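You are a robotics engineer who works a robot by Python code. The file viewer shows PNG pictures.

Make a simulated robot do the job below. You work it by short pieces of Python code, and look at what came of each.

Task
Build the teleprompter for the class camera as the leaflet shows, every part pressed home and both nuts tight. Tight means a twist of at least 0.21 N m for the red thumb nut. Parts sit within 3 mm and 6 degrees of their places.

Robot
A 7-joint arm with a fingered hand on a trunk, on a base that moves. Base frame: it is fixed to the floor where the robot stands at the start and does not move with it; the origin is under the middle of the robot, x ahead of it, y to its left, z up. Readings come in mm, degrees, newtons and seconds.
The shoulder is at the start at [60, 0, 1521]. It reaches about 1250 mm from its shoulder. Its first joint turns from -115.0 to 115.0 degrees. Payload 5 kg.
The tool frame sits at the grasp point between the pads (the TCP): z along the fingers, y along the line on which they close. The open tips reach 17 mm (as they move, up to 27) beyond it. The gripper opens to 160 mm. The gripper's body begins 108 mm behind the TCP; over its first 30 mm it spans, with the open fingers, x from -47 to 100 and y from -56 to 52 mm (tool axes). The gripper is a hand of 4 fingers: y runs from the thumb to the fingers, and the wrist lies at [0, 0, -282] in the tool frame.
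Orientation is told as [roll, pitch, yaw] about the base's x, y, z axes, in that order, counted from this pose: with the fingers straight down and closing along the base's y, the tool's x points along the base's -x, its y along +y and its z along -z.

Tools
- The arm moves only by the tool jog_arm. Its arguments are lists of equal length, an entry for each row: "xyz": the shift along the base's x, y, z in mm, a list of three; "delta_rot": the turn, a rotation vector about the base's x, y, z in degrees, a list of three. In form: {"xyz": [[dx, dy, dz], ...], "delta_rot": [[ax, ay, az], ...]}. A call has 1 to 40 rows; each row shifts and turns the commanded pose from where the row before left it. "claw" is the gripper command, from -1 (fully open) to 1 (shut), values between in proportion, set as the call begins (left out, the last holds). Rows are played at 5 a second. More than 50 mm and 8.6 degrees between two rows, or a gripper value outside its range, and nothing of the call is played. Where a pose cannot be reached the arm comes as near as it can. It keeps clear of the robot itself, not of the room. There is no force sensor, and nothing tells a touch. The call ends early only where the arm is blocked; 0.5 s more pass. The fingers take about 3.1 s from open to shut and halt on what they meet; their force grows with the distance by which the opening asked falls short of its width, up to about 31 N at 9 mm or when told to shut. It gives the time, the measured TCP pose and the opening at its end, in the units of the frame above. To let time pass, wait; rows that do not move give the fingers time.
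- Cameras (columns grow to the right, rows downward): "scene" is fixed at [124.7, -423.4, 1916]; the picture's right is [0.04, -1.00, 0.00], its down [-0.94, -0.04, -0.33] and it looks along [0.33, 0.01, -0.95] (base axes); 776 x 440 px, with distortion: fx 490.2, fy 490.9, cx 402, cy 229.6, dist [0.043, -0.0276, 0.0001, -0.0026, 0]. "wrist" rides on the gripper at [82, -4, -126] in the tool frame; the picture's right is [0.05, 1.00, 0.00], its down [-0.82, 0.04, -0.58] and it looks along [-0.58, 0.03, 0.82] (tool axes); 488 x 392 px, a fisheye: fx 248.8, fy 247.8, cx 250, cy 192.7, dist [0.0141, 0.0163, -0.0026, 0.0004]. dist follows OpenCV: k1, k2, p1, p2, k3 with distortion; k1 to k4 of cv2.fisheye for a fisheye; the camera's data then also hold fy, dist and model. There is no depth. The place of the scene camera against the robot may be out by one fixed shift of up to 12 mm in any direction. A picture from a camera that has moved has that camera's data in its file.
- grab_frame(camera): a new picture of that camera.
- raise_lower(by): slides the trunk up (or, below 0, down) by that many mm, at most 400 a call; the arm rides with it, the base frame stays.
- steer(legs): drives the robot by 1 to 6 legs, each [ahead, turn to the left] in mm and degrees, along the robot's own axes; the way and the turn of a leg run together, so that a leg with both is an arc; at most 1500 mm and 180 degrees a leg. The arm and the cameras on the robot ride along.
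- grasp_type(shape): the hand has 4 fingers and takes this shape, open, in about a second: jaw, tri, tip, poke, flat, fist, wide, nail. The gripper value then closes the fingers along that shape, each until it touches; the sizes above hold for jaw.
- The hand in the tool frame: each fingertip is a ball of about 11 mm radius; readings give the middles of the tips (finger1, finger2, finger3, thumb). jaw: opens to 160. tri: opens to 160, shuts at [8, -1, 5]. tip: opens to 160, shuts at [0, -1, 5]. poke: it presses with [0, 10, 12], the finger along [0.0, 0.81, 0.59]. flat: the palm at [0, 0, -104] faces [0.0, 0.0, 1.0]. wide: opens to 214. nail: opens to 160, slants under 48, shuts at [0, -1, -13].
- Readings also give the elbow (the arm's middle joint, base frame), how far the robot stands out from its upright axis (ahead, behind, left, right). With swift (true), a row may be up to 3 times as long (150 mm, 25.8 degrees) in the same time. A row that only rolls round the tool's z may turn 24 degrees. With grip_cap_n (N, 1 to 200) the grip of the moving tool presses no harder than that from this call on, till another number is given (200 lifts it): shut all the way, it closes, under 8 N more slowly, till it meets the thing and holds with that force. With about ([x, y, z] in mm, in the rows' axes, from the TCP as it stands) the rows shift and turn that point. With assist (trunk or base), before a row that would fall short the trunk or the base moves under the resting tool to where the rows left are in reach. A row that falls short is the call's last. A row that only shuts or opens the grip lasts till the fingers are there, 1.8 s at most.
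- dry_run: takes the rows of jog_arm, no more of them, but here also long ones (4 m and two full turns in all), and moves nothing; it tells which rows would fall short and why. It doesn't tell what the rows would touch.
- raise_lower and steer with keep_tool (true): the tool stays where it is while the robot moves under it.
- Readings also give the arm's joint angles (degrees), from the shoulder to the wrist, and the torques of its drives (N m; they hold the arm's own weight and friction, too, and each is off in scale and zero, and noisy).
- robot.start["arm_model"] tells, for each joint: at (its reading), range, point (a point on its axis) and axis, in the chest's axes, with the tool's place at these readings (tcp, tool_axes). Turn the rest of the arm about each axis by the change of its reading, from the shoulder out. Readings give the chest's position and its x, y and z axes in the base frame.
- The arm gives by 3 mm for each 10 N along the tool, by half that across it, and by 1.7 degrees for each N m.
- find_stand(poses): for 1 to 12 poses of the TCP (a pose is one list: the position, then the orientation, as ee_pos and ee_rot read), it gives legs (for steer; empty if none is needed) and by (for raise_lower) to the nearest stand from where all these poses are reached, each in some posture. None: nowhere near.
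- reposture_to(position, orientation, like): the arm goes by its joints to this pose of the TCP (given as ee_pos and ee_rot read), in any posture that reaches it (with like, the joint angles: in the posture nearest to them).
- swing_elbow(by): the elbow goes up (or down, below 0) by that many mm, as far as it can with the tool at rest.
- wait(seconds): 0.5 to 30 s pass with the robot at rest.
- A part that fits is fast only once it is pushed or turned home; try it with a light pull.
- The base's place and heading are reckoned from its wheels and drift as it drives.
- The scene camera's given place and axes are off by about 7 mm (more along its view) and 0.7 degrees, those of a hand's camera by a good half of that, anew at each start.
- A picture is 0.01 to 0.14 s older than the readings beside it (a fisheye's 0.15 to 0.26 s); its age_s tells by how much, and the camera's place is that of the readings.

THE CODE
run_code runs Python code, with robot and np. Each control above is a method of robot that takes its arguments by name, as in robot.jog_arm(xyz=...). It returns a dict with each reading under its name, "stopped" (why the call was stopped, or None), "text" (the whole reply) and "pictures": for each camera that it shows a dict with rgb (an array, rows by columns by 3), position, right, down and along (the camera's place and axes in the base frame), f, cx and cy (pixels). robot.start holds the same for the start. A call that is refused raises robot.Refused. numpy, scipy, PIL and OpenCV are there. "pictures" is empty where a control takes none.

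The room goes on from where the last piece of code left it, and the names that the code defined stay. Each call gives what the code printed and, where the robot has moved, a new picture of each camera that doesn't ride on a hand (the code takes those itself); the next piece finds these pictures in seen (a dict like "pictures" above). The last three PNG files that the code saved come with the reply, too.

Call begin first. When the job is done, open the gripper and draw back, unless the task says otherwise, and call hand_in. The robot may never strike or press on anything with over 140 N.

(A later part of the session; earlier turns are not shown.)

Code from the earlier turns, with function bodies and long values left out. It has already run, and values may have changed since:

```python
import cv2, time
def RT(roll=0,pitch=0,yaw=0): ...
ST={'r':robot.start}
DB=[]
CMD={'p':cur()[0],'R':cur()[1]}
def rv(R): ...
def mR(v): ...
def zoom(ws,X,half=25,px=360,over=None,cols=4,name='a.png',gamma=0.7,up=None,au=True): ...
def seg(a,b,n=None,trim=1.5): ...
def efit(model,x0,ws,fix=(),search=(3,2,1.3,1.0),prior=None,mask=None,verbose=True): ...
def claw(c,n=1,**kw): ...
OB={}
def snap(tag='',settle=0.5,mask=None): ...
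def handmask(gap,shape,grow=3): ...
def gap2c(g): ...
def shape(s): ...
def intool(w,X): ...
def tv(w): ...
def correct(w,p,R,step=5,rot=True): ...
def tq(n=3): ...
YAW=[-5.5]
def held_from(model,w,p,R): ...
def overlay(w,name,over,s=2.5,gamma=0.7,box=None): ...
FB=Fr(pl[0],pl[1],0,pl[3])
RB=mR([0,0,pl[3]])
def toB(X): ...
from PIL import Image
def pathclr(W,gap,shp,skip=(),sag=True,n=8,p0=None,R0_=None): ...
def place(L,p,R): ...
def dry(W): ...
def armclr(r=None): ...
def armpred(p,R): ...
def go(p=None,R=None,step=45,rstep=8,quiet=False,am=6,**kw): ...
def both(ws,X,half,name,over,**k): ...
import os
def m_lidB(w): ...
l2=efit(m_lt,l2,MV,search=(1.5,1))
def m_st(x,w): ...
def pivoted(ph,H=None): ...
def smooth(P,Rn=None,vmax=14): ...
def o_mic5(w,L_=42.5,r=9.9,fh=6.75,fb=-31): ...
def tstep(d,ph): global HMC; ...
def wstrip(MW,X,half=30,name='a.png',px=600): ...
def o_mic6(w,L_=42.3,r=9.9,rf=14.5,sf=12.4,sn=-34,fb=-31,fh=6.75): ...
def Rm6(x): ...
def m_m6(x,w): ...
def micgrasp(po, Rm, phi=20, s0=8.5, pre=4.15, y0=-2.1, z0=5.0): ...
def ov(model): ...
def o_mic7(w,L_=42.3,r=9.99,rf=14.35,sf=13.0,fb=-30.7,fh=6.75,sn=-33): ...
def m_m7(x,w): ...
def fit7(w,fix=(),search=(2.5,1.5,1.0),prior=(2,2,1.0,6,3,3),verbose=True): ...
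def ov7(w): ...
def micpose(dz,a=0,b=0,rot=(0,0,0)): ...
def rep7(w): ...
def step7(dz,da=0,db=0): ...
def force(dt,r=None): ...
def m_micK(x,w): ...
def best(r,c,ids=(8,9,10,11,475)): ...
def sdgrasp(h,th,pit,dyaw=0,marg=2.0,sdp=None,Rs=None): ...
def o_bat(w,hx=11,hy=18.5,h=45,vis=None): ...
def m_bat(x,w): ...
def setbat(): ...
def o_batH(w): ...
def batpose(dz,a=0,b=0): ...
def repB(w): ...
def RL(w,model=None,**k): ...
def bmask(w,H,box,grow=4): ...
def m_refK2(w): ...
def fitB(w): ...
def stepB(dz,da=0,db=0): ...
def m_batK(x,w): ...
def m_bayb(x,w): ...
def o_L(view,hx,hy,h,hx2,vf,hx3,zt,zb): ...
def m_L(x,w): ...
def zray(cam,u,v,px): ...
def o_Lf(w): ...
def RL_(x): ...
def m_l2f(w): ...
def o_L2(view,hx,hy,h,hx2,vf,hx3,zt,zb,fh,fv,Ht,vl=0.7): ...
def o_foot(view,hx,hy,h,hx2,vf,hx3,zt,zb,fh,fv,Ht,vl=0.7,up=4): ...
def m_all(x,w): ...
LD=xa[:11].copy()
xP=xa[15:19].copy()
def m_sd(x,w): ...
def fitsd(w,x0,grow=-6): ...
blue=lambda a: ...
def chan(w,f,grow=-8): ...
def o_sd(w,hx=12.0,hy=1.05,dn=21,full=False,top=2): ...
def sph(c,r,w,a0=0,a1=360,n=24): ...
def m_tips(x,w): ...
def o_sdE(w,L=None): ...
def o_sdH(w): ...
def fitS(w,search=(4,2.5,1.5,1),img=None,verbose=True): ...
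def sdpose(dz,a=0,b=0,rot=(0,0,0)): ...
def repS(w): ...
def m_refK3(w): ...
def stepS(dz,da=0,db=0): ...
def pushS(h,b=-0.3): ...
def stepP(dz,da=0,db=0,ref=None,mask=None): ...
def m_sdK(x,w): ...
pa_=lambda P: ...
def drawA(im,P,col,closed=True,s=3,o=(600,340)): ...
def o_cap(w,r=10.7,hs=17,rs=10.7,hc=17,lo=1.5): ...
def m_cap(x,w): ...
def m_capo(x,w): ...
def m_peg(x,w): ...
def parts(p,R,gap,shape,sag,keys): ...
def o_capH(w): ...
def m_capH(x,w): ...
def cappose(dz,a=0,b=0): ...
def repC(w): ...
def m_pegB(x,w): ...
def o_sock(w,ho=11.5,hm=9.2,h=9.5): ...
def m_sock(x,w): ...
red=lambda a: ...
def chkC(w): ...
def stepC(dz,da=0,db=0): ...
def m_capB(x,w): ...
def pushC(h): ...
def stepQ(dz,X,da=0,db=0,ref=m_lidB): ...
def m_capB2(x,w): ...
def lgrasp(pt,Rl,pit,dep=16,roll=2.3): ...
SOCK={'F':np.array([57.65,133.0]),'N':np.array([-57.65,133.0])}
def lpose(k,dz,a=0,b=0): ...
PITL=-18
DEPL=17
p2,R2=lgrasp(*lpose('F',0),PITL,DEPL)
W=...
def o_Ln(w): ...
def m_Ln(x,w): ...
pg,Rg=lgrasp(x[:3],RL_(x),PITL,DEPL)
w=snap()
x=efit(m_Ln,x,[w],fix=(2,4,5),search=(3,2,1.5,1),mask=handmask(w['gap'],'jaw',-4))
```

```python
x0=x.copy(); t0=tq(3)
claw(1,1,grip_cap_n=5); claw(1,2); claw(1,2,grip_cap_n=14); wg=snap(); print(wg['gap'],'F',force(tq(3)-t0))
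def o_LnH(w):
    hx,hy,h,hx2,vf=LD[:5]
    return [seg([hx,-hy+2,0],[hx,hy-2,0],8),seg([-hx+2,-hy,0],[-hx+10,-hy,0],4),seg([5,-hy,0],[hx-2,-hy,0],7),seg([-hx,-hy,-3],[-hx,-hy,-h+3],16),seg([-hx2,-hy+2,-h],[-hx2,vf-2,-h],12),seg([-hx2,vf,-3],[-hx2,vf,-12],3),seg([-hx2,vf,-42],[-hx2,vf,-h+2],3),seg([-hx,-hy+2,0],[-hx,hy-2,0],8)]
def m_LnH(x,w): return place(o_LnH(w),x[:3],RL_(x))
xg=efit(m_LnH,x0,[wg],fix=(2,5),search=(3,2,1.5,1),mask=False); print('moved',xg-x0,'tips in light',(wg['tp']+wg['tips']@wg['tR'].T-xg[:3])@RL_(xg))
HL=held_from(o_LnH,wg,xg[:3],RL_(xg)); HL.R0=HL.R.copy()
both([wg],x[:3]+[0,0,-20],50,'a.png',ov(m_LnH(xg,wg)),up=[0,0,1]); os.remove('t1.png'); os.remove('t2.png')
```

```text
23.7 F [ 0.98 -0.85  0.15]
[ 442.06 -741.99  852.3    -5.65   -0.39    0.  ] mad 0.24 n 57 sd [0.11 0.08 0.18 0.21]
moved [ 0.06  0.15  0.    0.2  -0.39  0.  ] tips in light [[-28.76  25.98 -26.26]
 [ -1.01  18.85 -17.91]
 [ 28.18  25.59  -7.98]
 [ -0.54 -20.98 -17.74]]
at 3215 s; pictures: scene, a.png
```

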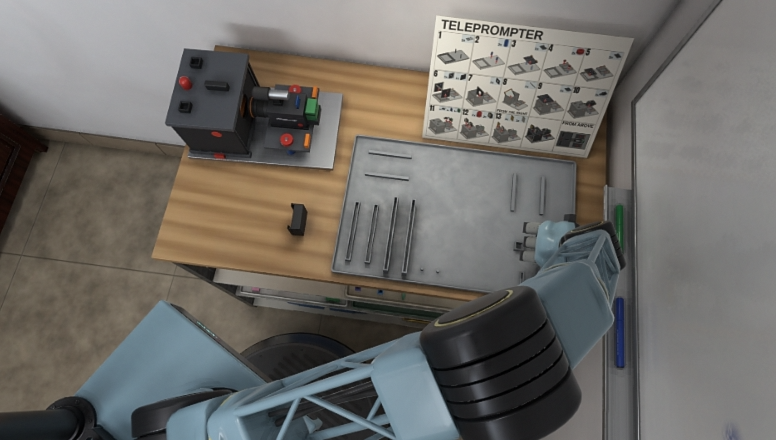

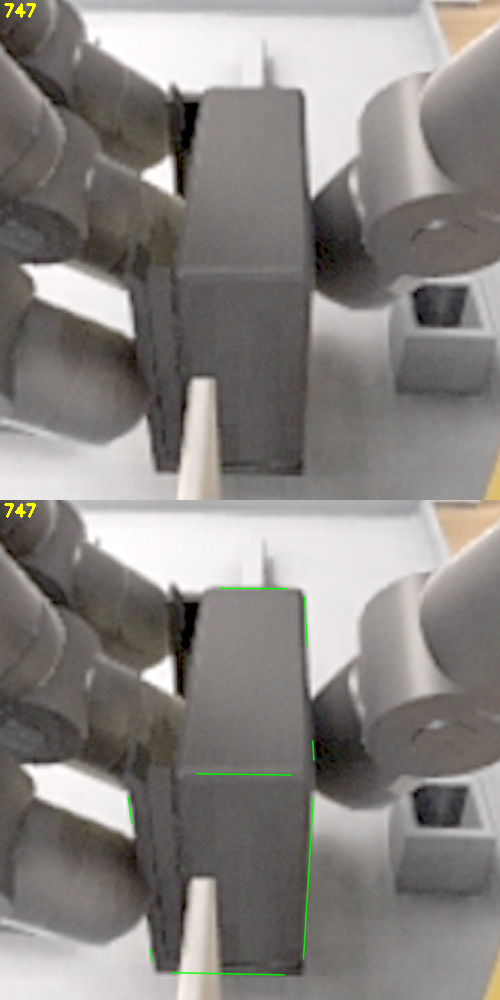

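```python
ok=True
for i in range(6):
    go(CMD['p']+[0,0,3.5],step=1.8,quiet=True); t=tq(2); F=force(t-t0); print('lag',np.array(ST['r']['ee_pos'])-CMD['p'],'F',F)
    if F[2]>6: ok=False; break
w1=snap()
if ok: go(CMD['p']+[0,6,22],step=6,quiet=True); go(CMD['p']+[25,70,40],step=14,quiet=True)
w=snap()
def fitL(w,H=None,fix=(),search=(3,2,1.5,1),prior=(0.7,1,0.7,2,2,2),verbose=True):
    H=H or HL; t=tv(w); t['mask']=False; P0=np.array([0,3.7,-17.])
    def pose(x): R=H.R@mR(x[3:]); return H.p+H.R@(P0+x[:3])-R@P0,R
    x=efit(lambda x,w_:place(o_LnH(w_),*pose(x)),np.zeros(6),[t],fix=fix,search=search,prior=prior,verbose=verbose,mask=False); H.p,H.R=pose(x)
    if verbose: print('foot in tool',H.p+H.R@[0,0,-66.07],'rot since grasp',rv(H.R0.T@H.R))
print('foot in tool',HL.p+HL.R@[0,0,-66.07]); fitL(w)
im=[cv2.resize(v['rgb'],None,fx=1.6,fy=1.6,interpolation=cv2.INTER_CUBIC) for v in (w1,w)]; Image.fromarray(np.hstack(im)).save('b.png')
both([w],HL.world(w)[0]+[0,0,-22],50,'a.png',HL.over(w),up=[0,0,1]); os.remove('t1.png'); os.remove('t2.png')
```

```text
lag [ 2.41  1.64 -2.51] F [ 1.48 -0.4  -0.09]
lag [ 2.11  1.84 -2.91] F [ 1.23 -2.15 -0.71]
lag [ 1.51  1.64 -2.71] F [ 0.88 -3.61 -2.02]
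lag [ 0.01  1.74 -0.61] F [ 1.47 -2.94 -1.44]
lag [ 0.51 -0.26 -1.21] F [ 1.89 -2.31 -2.26]
lag [1.21 2.34 0.39] F [ 2.82 -2.96 -3.4 ]
foot in tool [14.6  -6.55 51.1 ]
[-0.26 -0.63  0.31  1.81 -0.12  0.35] mad 0.15 n 65 sd [0.18 0.07 0.17 0.24 0.16 0.18]
foot in tool [14.67 -5.61 50.89] rot since grasp [ 1.81 -0.12  0.35]
at 3231 s; pictures: scene, b.png, a.png
```

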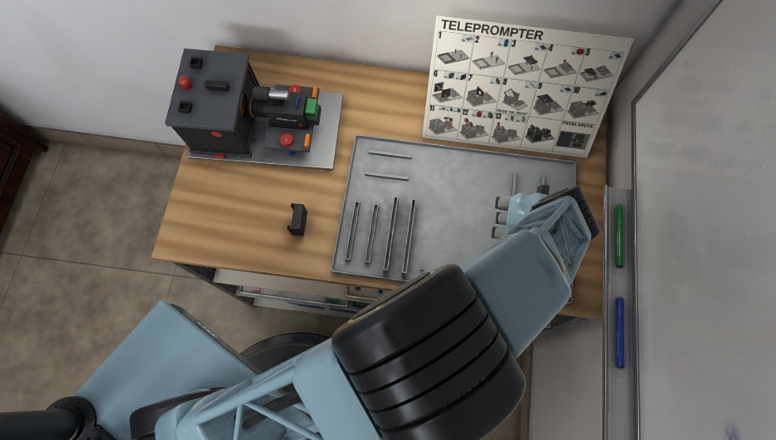

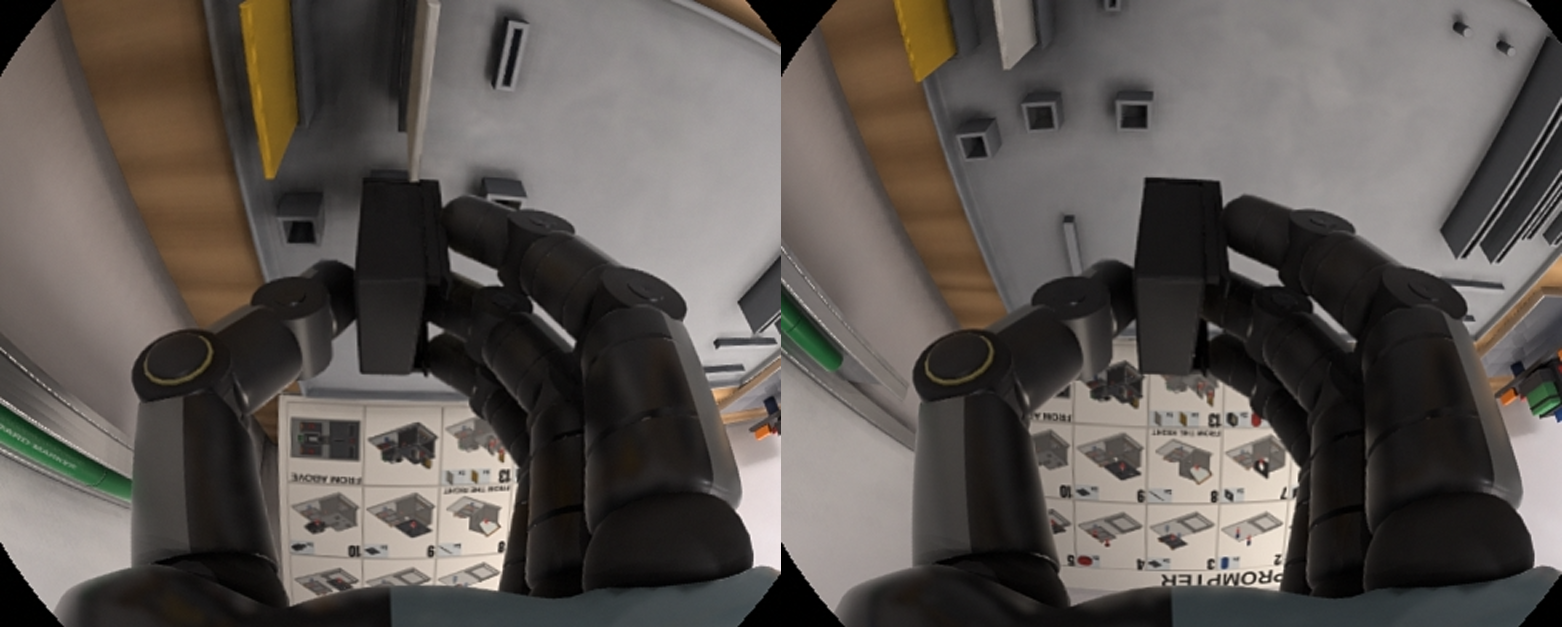

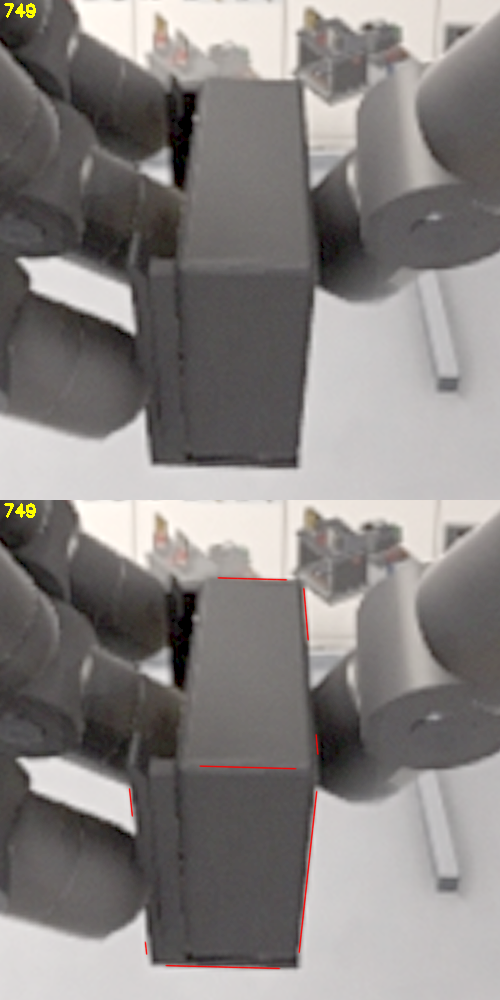

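```python
claw(1,2,grip_cap_n=26)
for k in ['light2','light2r1','light2r2']: OB.pop(k)
p2,R2=HL.toolpose(*lpose('F',0))
go([520,-620,1000],step=25,quiet=True); go([560,-400,1020],R2,step=30,quiet=True); w=snap(); fitL(w); print(ST['r']['joint angles'])
both([w],HL.world(w)[0]+[0,0,-22],50,'a.png',HL.over(w),up=[0,0,1]); os.remove('t1.png'); os.remove('t2.png')
p2,R2=HL.toolpose(*lpose('F',0))
W=[(np.array([640,-250,1030.]),R2),(np.array([690,78,1030.]),R2),(p2+[-45,3,38],R2),(p2+[0,0,36],R2)]
print(dry(W),[armpred(*v) for v in W],p2)
```

```text
[-0.04  0.17  0.24 -0.81  0.07 -0.42] mad 0.13 n 64 sd [0.18 0.07 0.18 0.18 0.13 0.16]
foot in tool [14.69 -6.14 50.56] rot since grasp [ 1.   -0.05 -0.06]
[16.2, 17.7, 21.3, 122.2, 6.1, 26.0, -123.9]
every row is in reach
fingertips at the last pose, as now bent (base frame): [[792.0, 96.0, 1012.0], [820.0, 88.0, 1021.0], [849.0, 94.0, 1031.0], [818.0, 49.0, 1022.0]] [(152.3, 'shelf'), (140.6, 'shelf'), (79.9, 'shelf'), (55.1, 'shelf')] [816.37  73.6  991.55]
at 3236 s; pictures: scene, a.png
```

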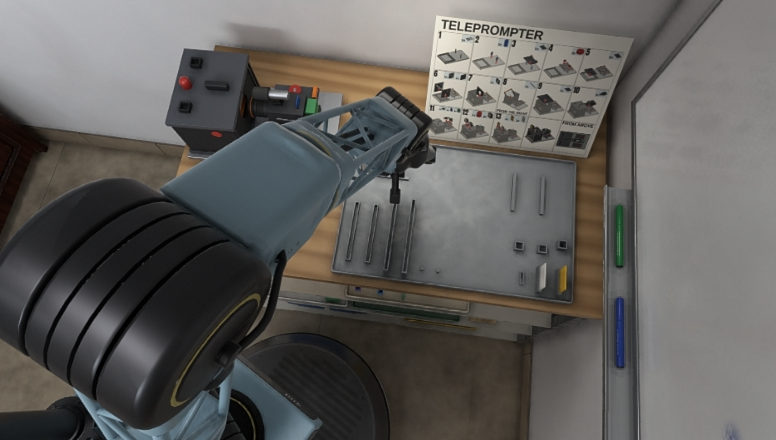

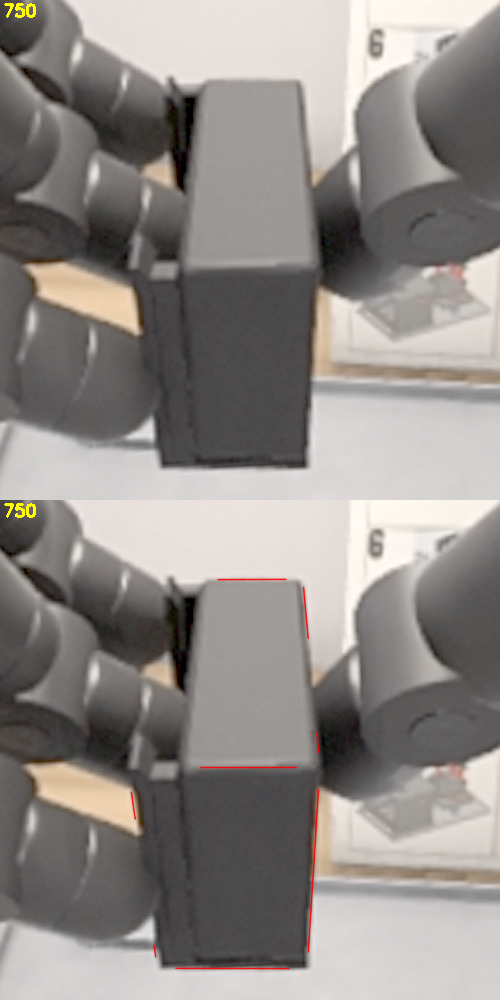

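```python
for p,R in W:
    go(p,R,step=28 if p[0]<700 else 14,rstep=5,quiet=True); print(ST['r']['ee_pos'],ST['r']['elbow'],armclr())
    if ST['r']['stopped'] or armclr()[0]<25: print('stopped'); break
YAW[0]=-3
LBOX=((-31,31),(-11,18.5),(-52,0))
def m_lidC(w): return m_lidB(w)+place(o_cap({'position':w['position']-FB(0,142.4,938.8)},10.6,14.45,11.82,14.45),FB(-0.1,142.4,938.8),np.eye(3))
def repL(w,k):
    p,R=HL.world(w); print('rot',rv(RB.T@R),'foot',toB(p+R@[0,0,-66.07])-[*SOCK[k],938.8])
w=snap(); RL(w,m_lidC,mask=bmask(w,HL,LBOX)); repL(w,'F')
overlay(w,'a.png',ov(m_lidC(w))+HL.over(w),s=2.5)
```

```text
[639.0, -247.2, 1029.2] [208.6, -200.9, 1603.3] (153.8, 'shelf')
[689.7, 77.7, 1030.5] [264.8, -61.9, 1584.2] (139.9, 'shelf')
[774.2, 77.9, 1029.2] [322.8, -66.5, 1548.9] (78.1, 'shelf')
[818.8, 74.4, 1026.4] [357.2, -62.7, 1528.2] (53.7, 'shelf')
reloc [-0.34  0.27  0.32 -0.   -0.   -0.  ] mad 0.23 n 99 true-cmd [ 1.74  1.89 -0.58] [0.26 0.11 0.67]
rot [0.25 0.13 0.67] foot [ 1.57  2.24 35.4 ]
at 3245 s; pictures: scene, a.png
```

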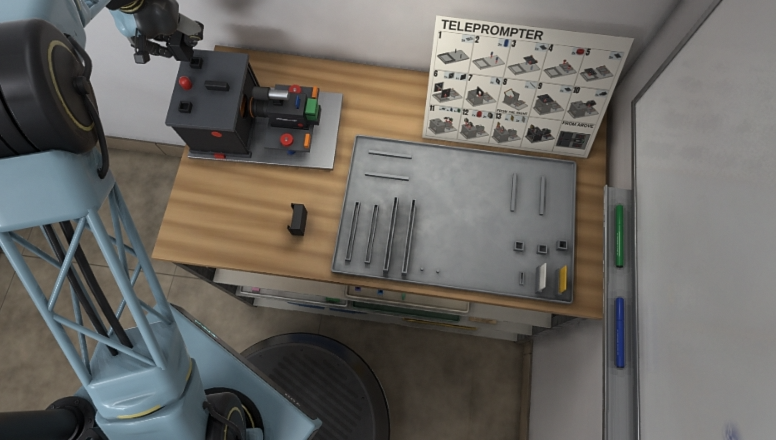

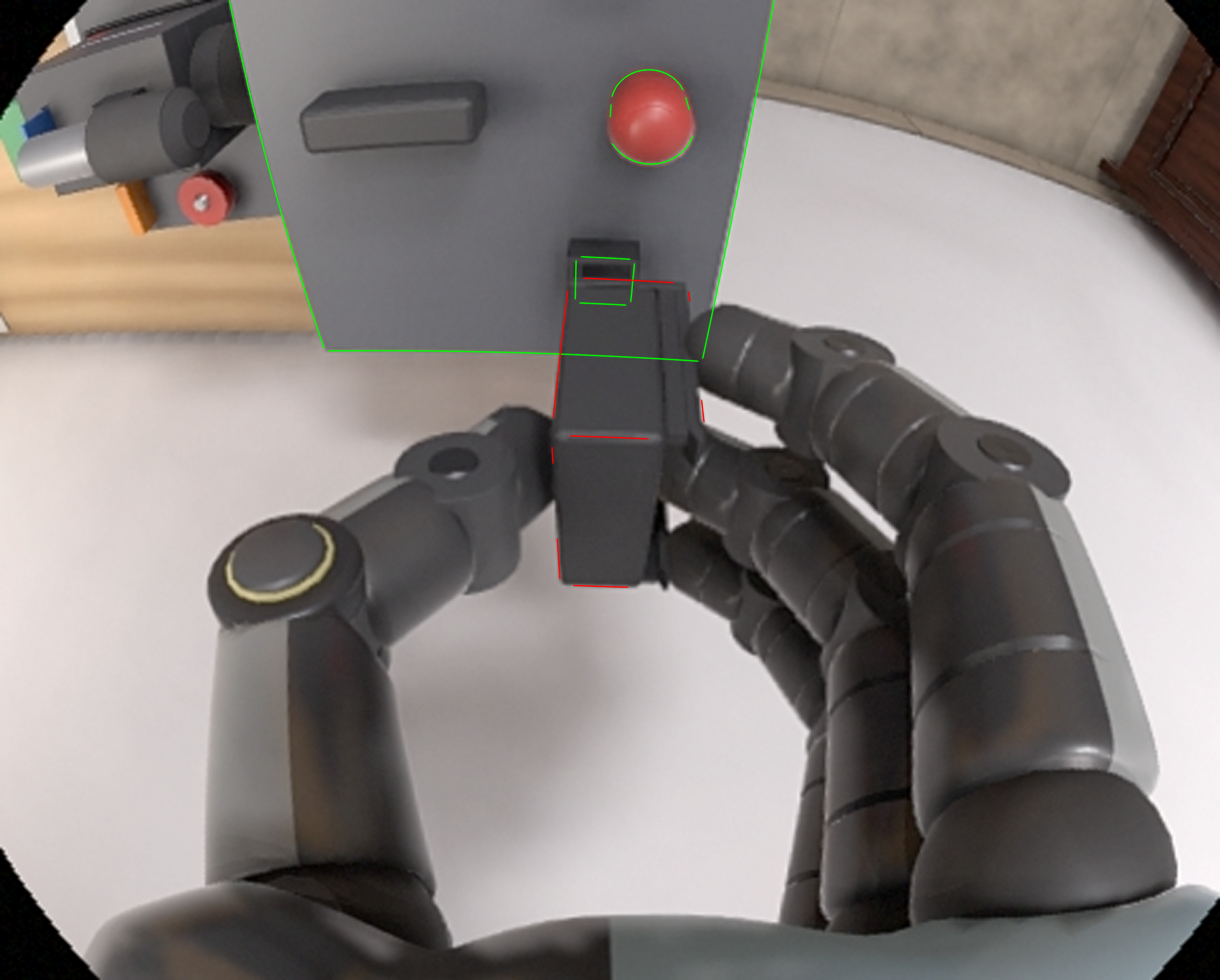

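```python
fitL(w)
correct(w,*HL.toolpose(*lpose('F',20)),step=6); w=snap(); RL(w,m_lidC,mask=bmask(w,HL,LBOX)); repL(w,'F'); wa=w
correct(w,*HL.toolpose(*lpose('F',12.5)),step=4); w=snap(); RL(w,m_lidC,mask=bmask(w,HL,LBOX)); repL(w,'F')
def socko(k): return ov(m_sock([*SOCK[k],11.5,9.5],w))
both([wa,w],FB(57.65,133,955),32,'a.png',socko('F')+HL.over(w),up=[0,0,1]); os.remove('t1.png'); os.remove('t2.png')
```

```text
[-0.14 -0.06 -0.04 -0.4   0.32  0.09] mad 0.13 n 67 sd [0.19 0.07 0.16 0.16 0.14 0.16]
foot in tool [15.08 -6.53 50.44] rot since grasp [0.61 0.28 0.03]
reloc [0.04 0.49 0.05 0.   0.   0.  ] mad 0.18 n 83 true-cmd [2.35 1.63 0.15] [0.14 0.59 0.82]
rot [-0.14  0.47  0.15] foot [ 0.2  -0.35 20.73]
reloc [ 0.16  0.19  1.1   0.    0.   -0.  ] mad 0.20 n 80 true-cmd [1.95 1.77 0.49] [0.02 0.56 0.53]
rot [-0.12 -0.03 -0.3 ] foot [-0.4   0.   12.86]
at 3247 s; pictures: scene, a.png
```

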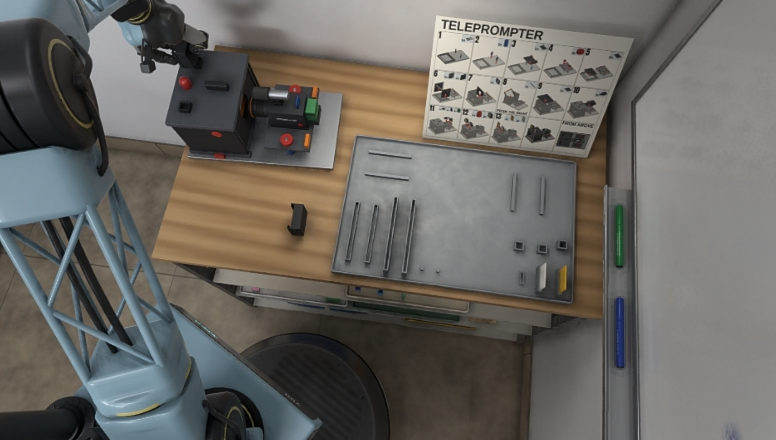

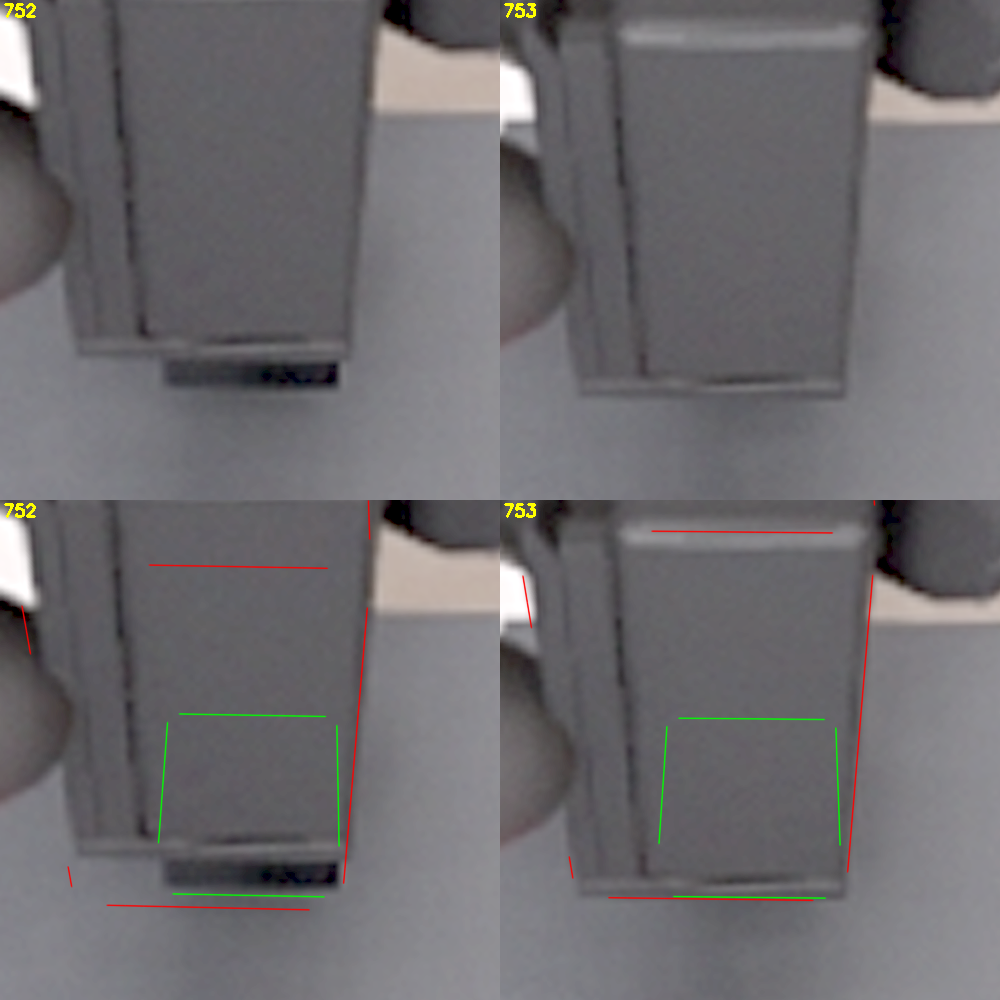

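```python
t0=tq(3)
def stepL(k,dz,da=0,db=0,ref=m_lidC):
    go(CMD['p']+RB@[da,db,dz],step=1.5,quiet=True); t=tq(2); w=snap(settle=0); RL(w,ref,mask=bmask(w,HL,LBOX),verbose=False); repL(w,k); w['F']=force(t-t0); print('   true-cmd',w['tp']-w['cmd_p'],'F',w['F']); return w
ws=[]
for i in range(7):
    w=stepL('F',-2,0.4 if i==0 else 0); ws.append(w)
    if w['F'][2]<-5.5: break
ims=[]
for w in (ws[0],ws[-2],ws[-1]):
    zoom([w],FB(57.65,133,975),half=48,px=540,name='t1.png',up=[0,0,1],gamma=0.55,over=HL.over(w)); ims.append(np.array(Image.open('t1.png')))
os.remove('t1.png'); Image.fromarray(np.hstack(ims)).save('a.png')
```

```text
rot [-0.23 -0.01 -0.35] foot [-0.29  0.09 10.39]
   true-cmd [1.71 1.98 0.02] F [-0.86  0.72 -0.41]
rot [-0.22 -0.14 -0.28] foot [-0.23 -0.3   7.51]
   true-cmd [ 1.6   1.58 -0.86] F [-1.02 -0.15  0.08]
rot [-0.14 -0.06 -0.26] foot [ 0.49 -0.61  5.5 ]
   true-cmd [ 2.38  1.14 -0.87] F [-2.27 -0.5   1.39]
rot [-0.14 -0.07 -0.31] foot [-0.58  0.06  5.12]
   true-cmd [1.35 1.88 0.75] F [-1.78  0.29  0.09]
rot [-0.28 -0.15 -0.37] foot [-0.14  0.07  2.59]
   true-cmd [1.73 2.   0.2 ] F [-0.62 -0.15 -2.54]
rot [-0.05 -0.15 -0.3 ] foot [-0.39 -0.38  2.65]
   true-cmd [1.43 1.36 2.28] F [-4.06  1.34 -3.66]
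rot [-0.05 -0.17 -0.3 ] foot [-0.29 -0.41  2.54]
   true-cmd [1.51 1.32 4.18] F [-2.11  1.41 -8.55]
at 3261 s; pictures: scene, a.png
```

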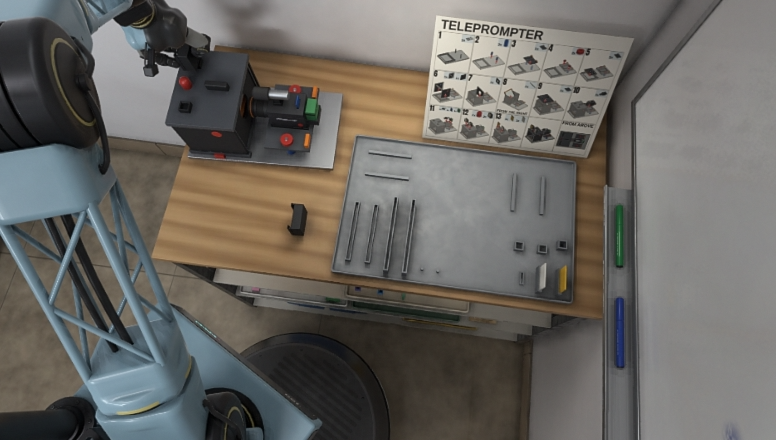

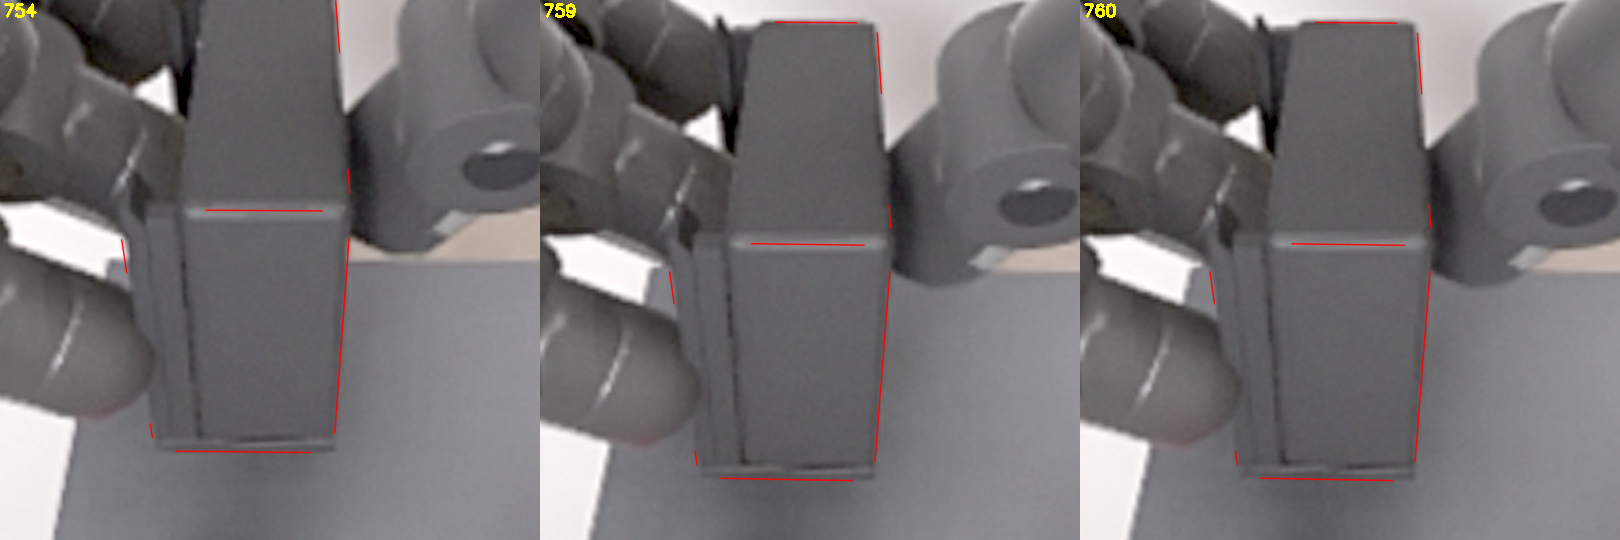

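```python
claw(1,2,grip_cap_n=200)
for i in range(5):
    w=stepL('F',-1.6); ws.append(w)
    if w['F'][2]<-21: break
def m_LB(x,w,k='F',model=o_LnH):
    R=RB@mR(x[3:6]); p=FB(SOCK[k][0]+x[0],SOCK[k][1]+x[1],938.8+x[2])+R@[0,0,66.07]; return place(model(w),p,R)
for w in (ws[5],ws[6],ws[-1]): efit(m_LB,[0,0,2.5,0,0,0],[w],fix=(0,),mask=False,search=(3,2,1.5,1))
ims=[]
for w in (ws[6],ws[-1]):
    zoom([w],FB(57.65,133,975),half=48,px=700,name='t1.png',up=[0,0,1],gamma=0.55,over=HL.over(w)); ims.append(np.array(Image.open('t1.png')))
os.remove('t1.png'); Image.fromarray(np.hstack(ims)).save('a.png')
```

```text
rot [-0.14 -0.2  -0.22] foot [-0.1  -0.38  2.14]
   true-cmd [1.67 1.43 5.36] F [-5.22 -0.29 -8.71]
rot [-0.08 -0.44 -0.26] foot [-0.1  -0.49  2.04]
   true-cmd [1.45 1.28 6.87] F [ -6.45  -0.03 -13.63]
rot [-0.08 -0.44 -0.27] foot [ 0.04 -0.49  1.97]
   true-cmd [1.58 1.27 8.39] F [ -4.86  -0.2  -16.87]
rot [-0.09 -0.45 -0.28] foot [ 0.04 -0.52  1.83]
   true-cmd [1.58 1.24 9.86] F [ -6.25   0.32 -17.44]
rot [-0.12 -0.58 -0.23] foot [ 0.1  -0.48  1.57]
   true-cmd [ 1.51  1.32 11.18] F [ -8.26   0.17 -20.33]
[ 0.   -0.32  2.84  0.   -0.02 -0.07] mad 0.16 n 59 sd [0.23 0.09 0.21 0.1  0.18]
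[ 0.   -0.23  2.85  0.08 -0.04  0.04] mad 0.16 n 58 sd [0.2  0.09 0.18 0.1  0.17]
[0.   0.04 2.34 0.1  0.82 0.21] mad 0.13 n 56 sd [0.21 0.09 0.2  0.09 0.16]
at 3270 s; pictures: scene, a.png
```

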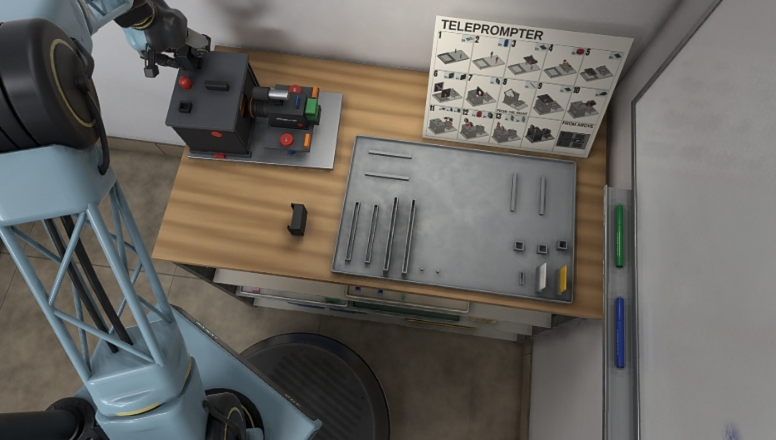

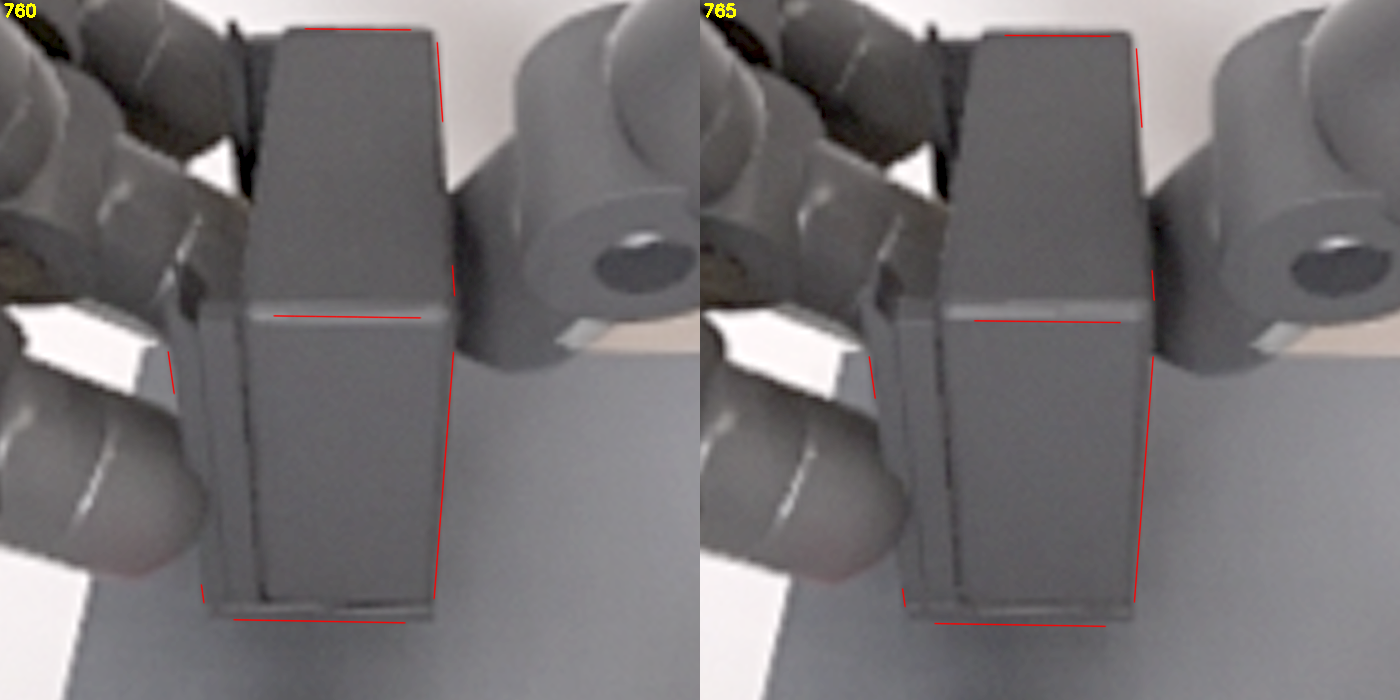

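```python
w=stepL('F',9.0); w=stepL('F',1.0); efit(m_LB,[0,0,2.5,0,0,0],[w],fix=(0,),mask=False,search=(3,2,1.5,1))
for i in range(4):
    w=stepL('F',0.8); efit(m_LB,[0,0,2.5,0,0,0],[w],fix=(0,),mask=False,search=(3,2,1.5,1))
    if (w['tp']-w['cmd_p'])[2]<-1.3: break
print(force(tq(6)-t0))
v=DB[701]
def inner(k,hi,z): return np.array([FB(SOCK[k][0]+a*hi,SOCK[k][1]+b*hi,938.8+z) for a,b in((1,1),(1,-1),(-1,-1),(-1,1),(1,1))])
ims=[]
for k in 'NF':
    zoom([v],FB(*SOCK[k],944),half=18,px=750,name='t1.png',up=[0,0,1],gamma=0.55,over=[(inner(k,7.2,0),(0,255,0)),(inner(k,7.2,2.5),(255,0,0)),(inner(k,9.2,9.5),(0,255,255)),(inner(k,11.3,9.5),(255,255,0)),(inner(k,11.3,0),(255,255,0))]); ims.append(np.array(Image.open('t1.png')))
os.remove('t1.png'); Image.fromarray(np.hstack(ims)).save('a.png')
```

```text
rot [-0.05 -0.25 -0.27] foot [-0.1  -0.5   2.13]
   true-cmd [1.61 1.23 2.76] F [-3.41 -0.37 -4.12]
rot [-0.1  -0.19 -0.24] foot [-0.12 -0.39  2.1 ]
   true-cmd [1.67 1.38 1.73] F [-2.89  1.4  -3.8 ]
[ 0.   -0.02  2.59  0.04  0.85  0.14] mad 0.14 n 60 sd [0.22 0.1  0.2  0.1  0.17]
rot [-0.02 -0.17 -0.21] foot [-0.24 -0.54  2.31]
   true-cmd [1.55 1.15 1.15] F [-0.82 -1.23 -2.06]
[ 0.    0.02  2.71  0.12 -0.06  0.25] mad 0.14 n 58 sd [0.18 0.09 0.17 0.11 0.15]
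rot [-0.04 -0.16 -0.22] foot [-0.2  -0.4   2.39]
   true-cmd [1.61 1.31 0.43] F [-0.41  1.12  0.58]
[ 0.   -0.01  2.72  0.04 -0.04  0.21] mad 0.16 n 60 sd [0.2  0.09 0.19 0.1  0.16]
rot [-0.03 -0.12 -0.17] foot [-0.27 -0.3   2.42]
   true-cmd [ 1.58  1.41 -0.34] F [-1.53  0.14  2.26]
[ 0.    0.18  2.72  0.13 -0.03  0.29] mad 0.14 n 58 sd [0.2  0.09 0.19 0.1  0.17]
rot [-0.03 -0.12 -0.17] foot [-0.29 -0.33  2.39]
   true-cmd [ 1.55  1.38 -1.17] F [-0.75  0.69  1.61]
[ 0.    0.05  2.72  0.04 -0.04  0.28] mad 0.14 n 58 sd [0.19 0.09 0.18 0.1  0.15]
[-1.69  0.46  2.37]
at 3283 s; pictures: scene, a.png
```

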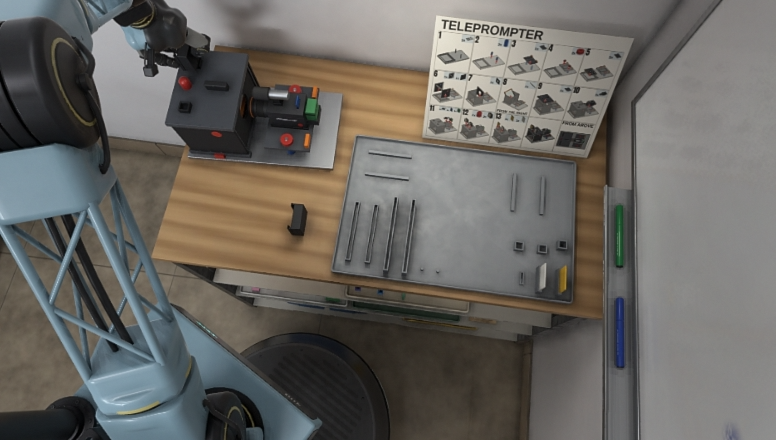

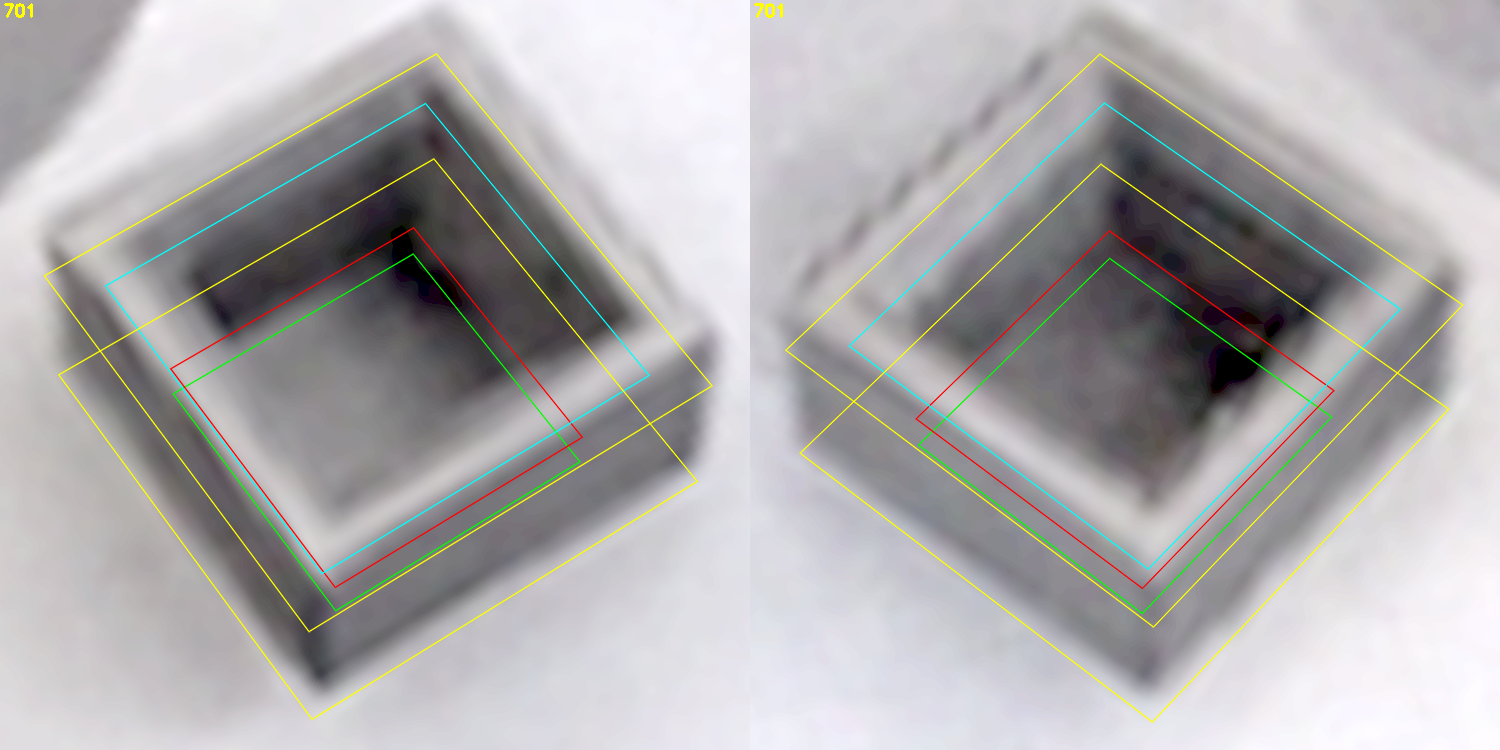

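```python
go(CMD['p']+[0,0,-1.4],step=1.5,quiet=True); claw(gap2c(46),3); w=snap(); RL(w,m_lidC,mask=bmask(w,HL,LBOX),verbose=False)
xF=efit(lambda x,w:m_LB(x,w,'F',o_Ln),[0,0,2.5,0,0,0],[w],fix=(0,),mask=False,search=(3,2,1.5,1))
ZL=938.8+66.07+2.6
OB['lightF']=(FB(57.65,136.7,ZL-25.5),RB.copy(),np.array([31.,14.6,25.5]))
go(CMD['p']+[-25,0,22],step=8,quiet=True); print(armclr()); go(CMD['p']+[-50,0,25],step=12,quiet=True); print(armclr()); wb=snap(); RL(wb,m_lidC,verbose=False)
xF2=efit(lambda x,w:m_LB(x,w,'F',o_Ln),[0,0,2.5,0,0,0],[wb],fix=(0,),mask=handmask(46,'jaw',-3),search=(3,2,1.5,1))
overlay(wb,'a.png',ov(m_lidC(wb))+[(c,(255,0,0)) for c in ov(m_LB(xF2,wb,'F',o_Ln))],s=2.5)
```

```text
[ 0.   -0.57  2.74 -0.29  0.99 -0.32] mad 0.20 n 71 sd [0.21 0.12 0.2  0.24 0.15]
(78.3, 'shelf')
(95.8, 'shelf')
[ 0.   -0.41  2.64 -0.18  3.34  0.09] mad 0.10 n 70 sd [0.28 0.14 0.25 0.29 0.22]
at 3289 s; pictures: scene, a.png
```

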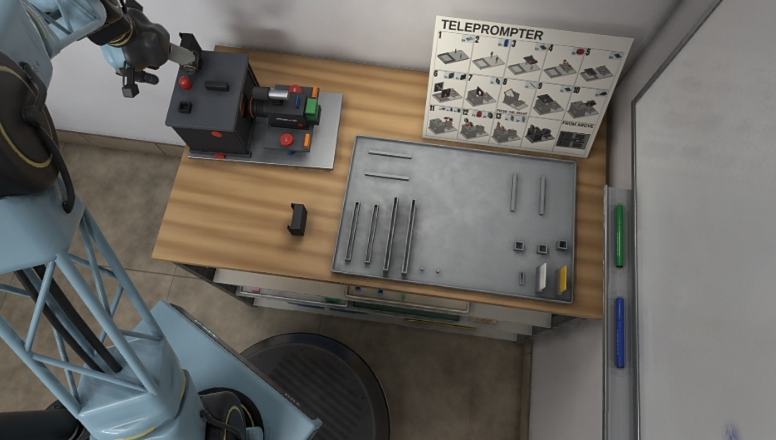

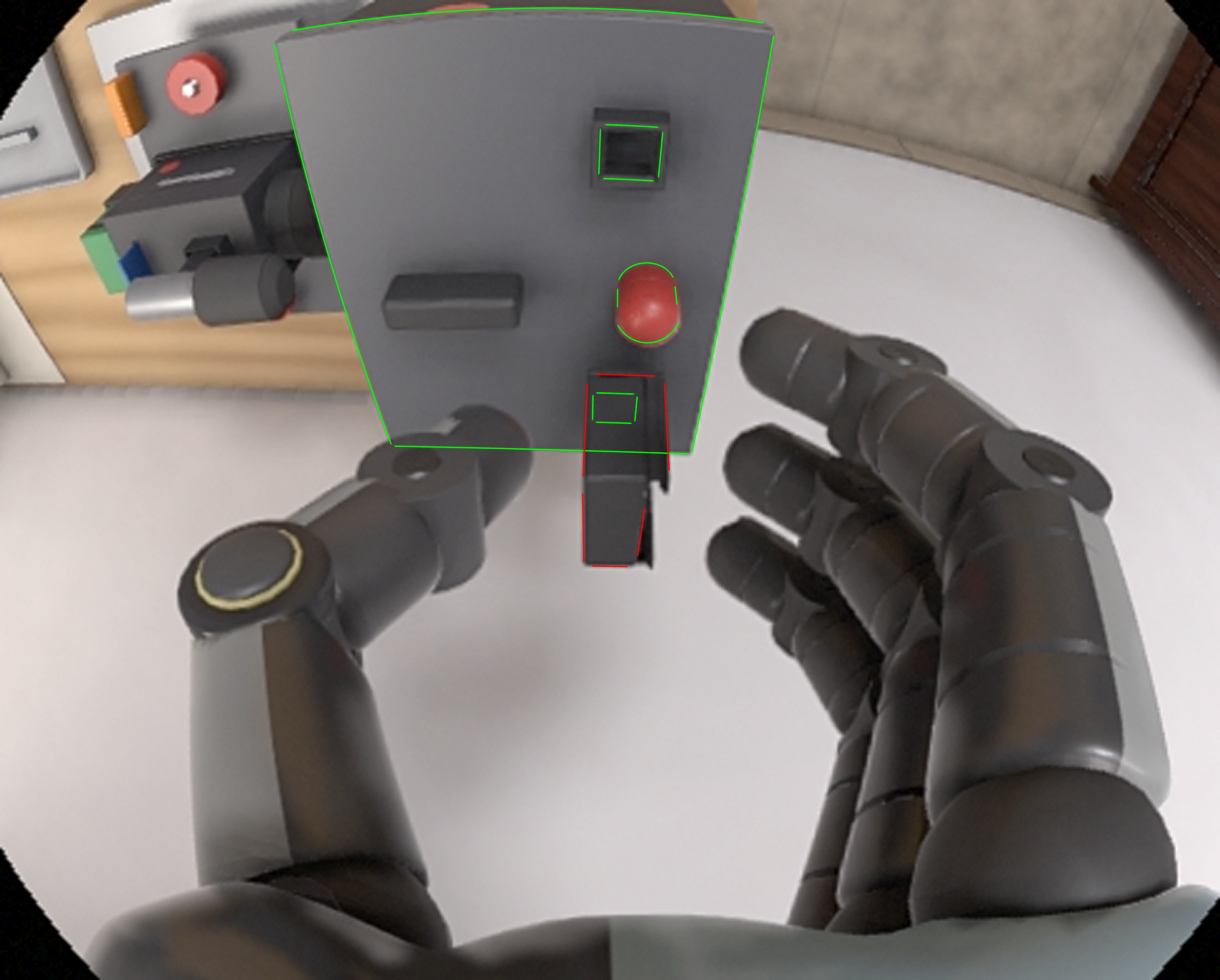

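```python
PITL=-10; DEPL=15
pg,Rg=lgrasp(xP[:3],mR([0,0,xP[3]]),PITL,DEPL); p2,R2=lgrasp(*lpose('N',2.5),PITL,DEPL)
W=[(np.array([620,60,1030.]),CMD['R']),(np.array([520,-150,990.]),Rg),(pg+[0,0,60],Rg),(pg,Rg),(pg+[0,0,80],Rg),(np.array([530,-100,1015.]),R2),(np.array([600,85,1025.]),R2),(p2+[0,0,28],R2),(p2,R2)]
print(pathclr(W,42,'jaw',skip=('parked',),sag=False),dry(W),[armpred(*v) for v in W])
```

```text
[(38.4, 'lightF'), (79.3, 'lidB'), (91.9, 'table'), (31.9, 'table'), (41.9, 'table'), (115.5, 'lidB'), (81.4, 'lidB'), (49.2, 'lightF'), (31.6, 'capB')] every row is in reach
fingertips at the last pose, as now bent (base frame): [[677.0, 114.0, 987.0], [707.0, 114.0, 992.0], [736.0, 111.0, 997.0], [703.0, 44.0, 991.0]] [(205.0, 'shelf'), (247.5, 'shelf'), (302.1, 'shelf'), (289.6, 'shelf'), (301.1, 'shelf'), (233.2, 'shelf'), (184.0, 'shelf'), (97.2, 'shelf'), (117.0, 'shelf')]
at 3289 s; pictures: scene
```

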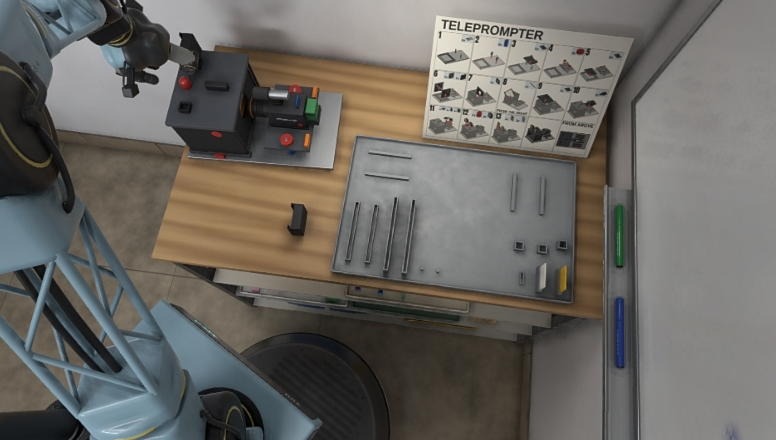

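```python
for p,R in W[:3]: go(p,R,step=28,rstep=5,quiet=True)
go(pg+[0,0,38],Rg,step=12,quiet=True); w=snap(); print(ST['r']['joint angles'])
x=efit(m_Ln,np.r_[xP[:3],xP[3],0,0],[w],fix=(2,4,5),search=(4,2.5,1.5,1),mask=handmask(w['gap'],'jaw',-3)); wa=w; xa_=x
pg,Rg=lgrasp(x[:3],RL_(x),PITL,DEPL); correct(w,pg+[0,0,14],Rg,step=8); w=snap(); x=efit(m_Ln,x,[w],fix=(2,4,5),search=(3,2,1.5,1),mask=handmask(w['gap'],'jaw',-3))
pg,Rg=lgrasp(x[:3],RL_(x),PITL,DEPL); correct(w,pg,Rg,step=4); claw(gap2c(37),2); w=snap(); x=efit(m_Ln,x,[w],fix=(2,4,5),search=(3,2,1.5,1),mask=handmask(w['gap'],'jaw',-5))
print(intool(w,x[:3]+RL_(x)@[0,3.7,-DEPL]),'tips in light',(w['tp']+w['tips']@w['tR'].T-x[:3])@RL_(x))
both([w],x[:3]+[0,0,-20],50,'a.png',ov(m_Ln(x,w)),up=[0,0,1]); os.remove('t1.png'); os.remove('t2.png')
```

```text
[-17.4, 23.9, 10.1, 140.0, -5.8, 7.0, -90.3]
[ 489.23 -170.51  847.82   -3.12    0.      0.  ] mad 0.21 n 69 sd [0.09 0.06 0.16]
[ 488.92 -170.26  847.82   -2.89    0.      0.  ] mad 0.23 n 70 sd [0.09 0.05 0.13]
[ 489.07 -169.47  847.82   -2.91    0.      0.  ] mad 0.26 n 72 sd [0.1  0.05 0.13]
[ 0.59 -0.96  5.09] tips in light [[-28.66  33.49 -20.11]
 [  0.89  33.77 -14.39]
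 [ 30.51  33.64 -10.71]
 [  1.19 -26.63 -15.48]]
at 3300 s; pictures: scene, a.png
```

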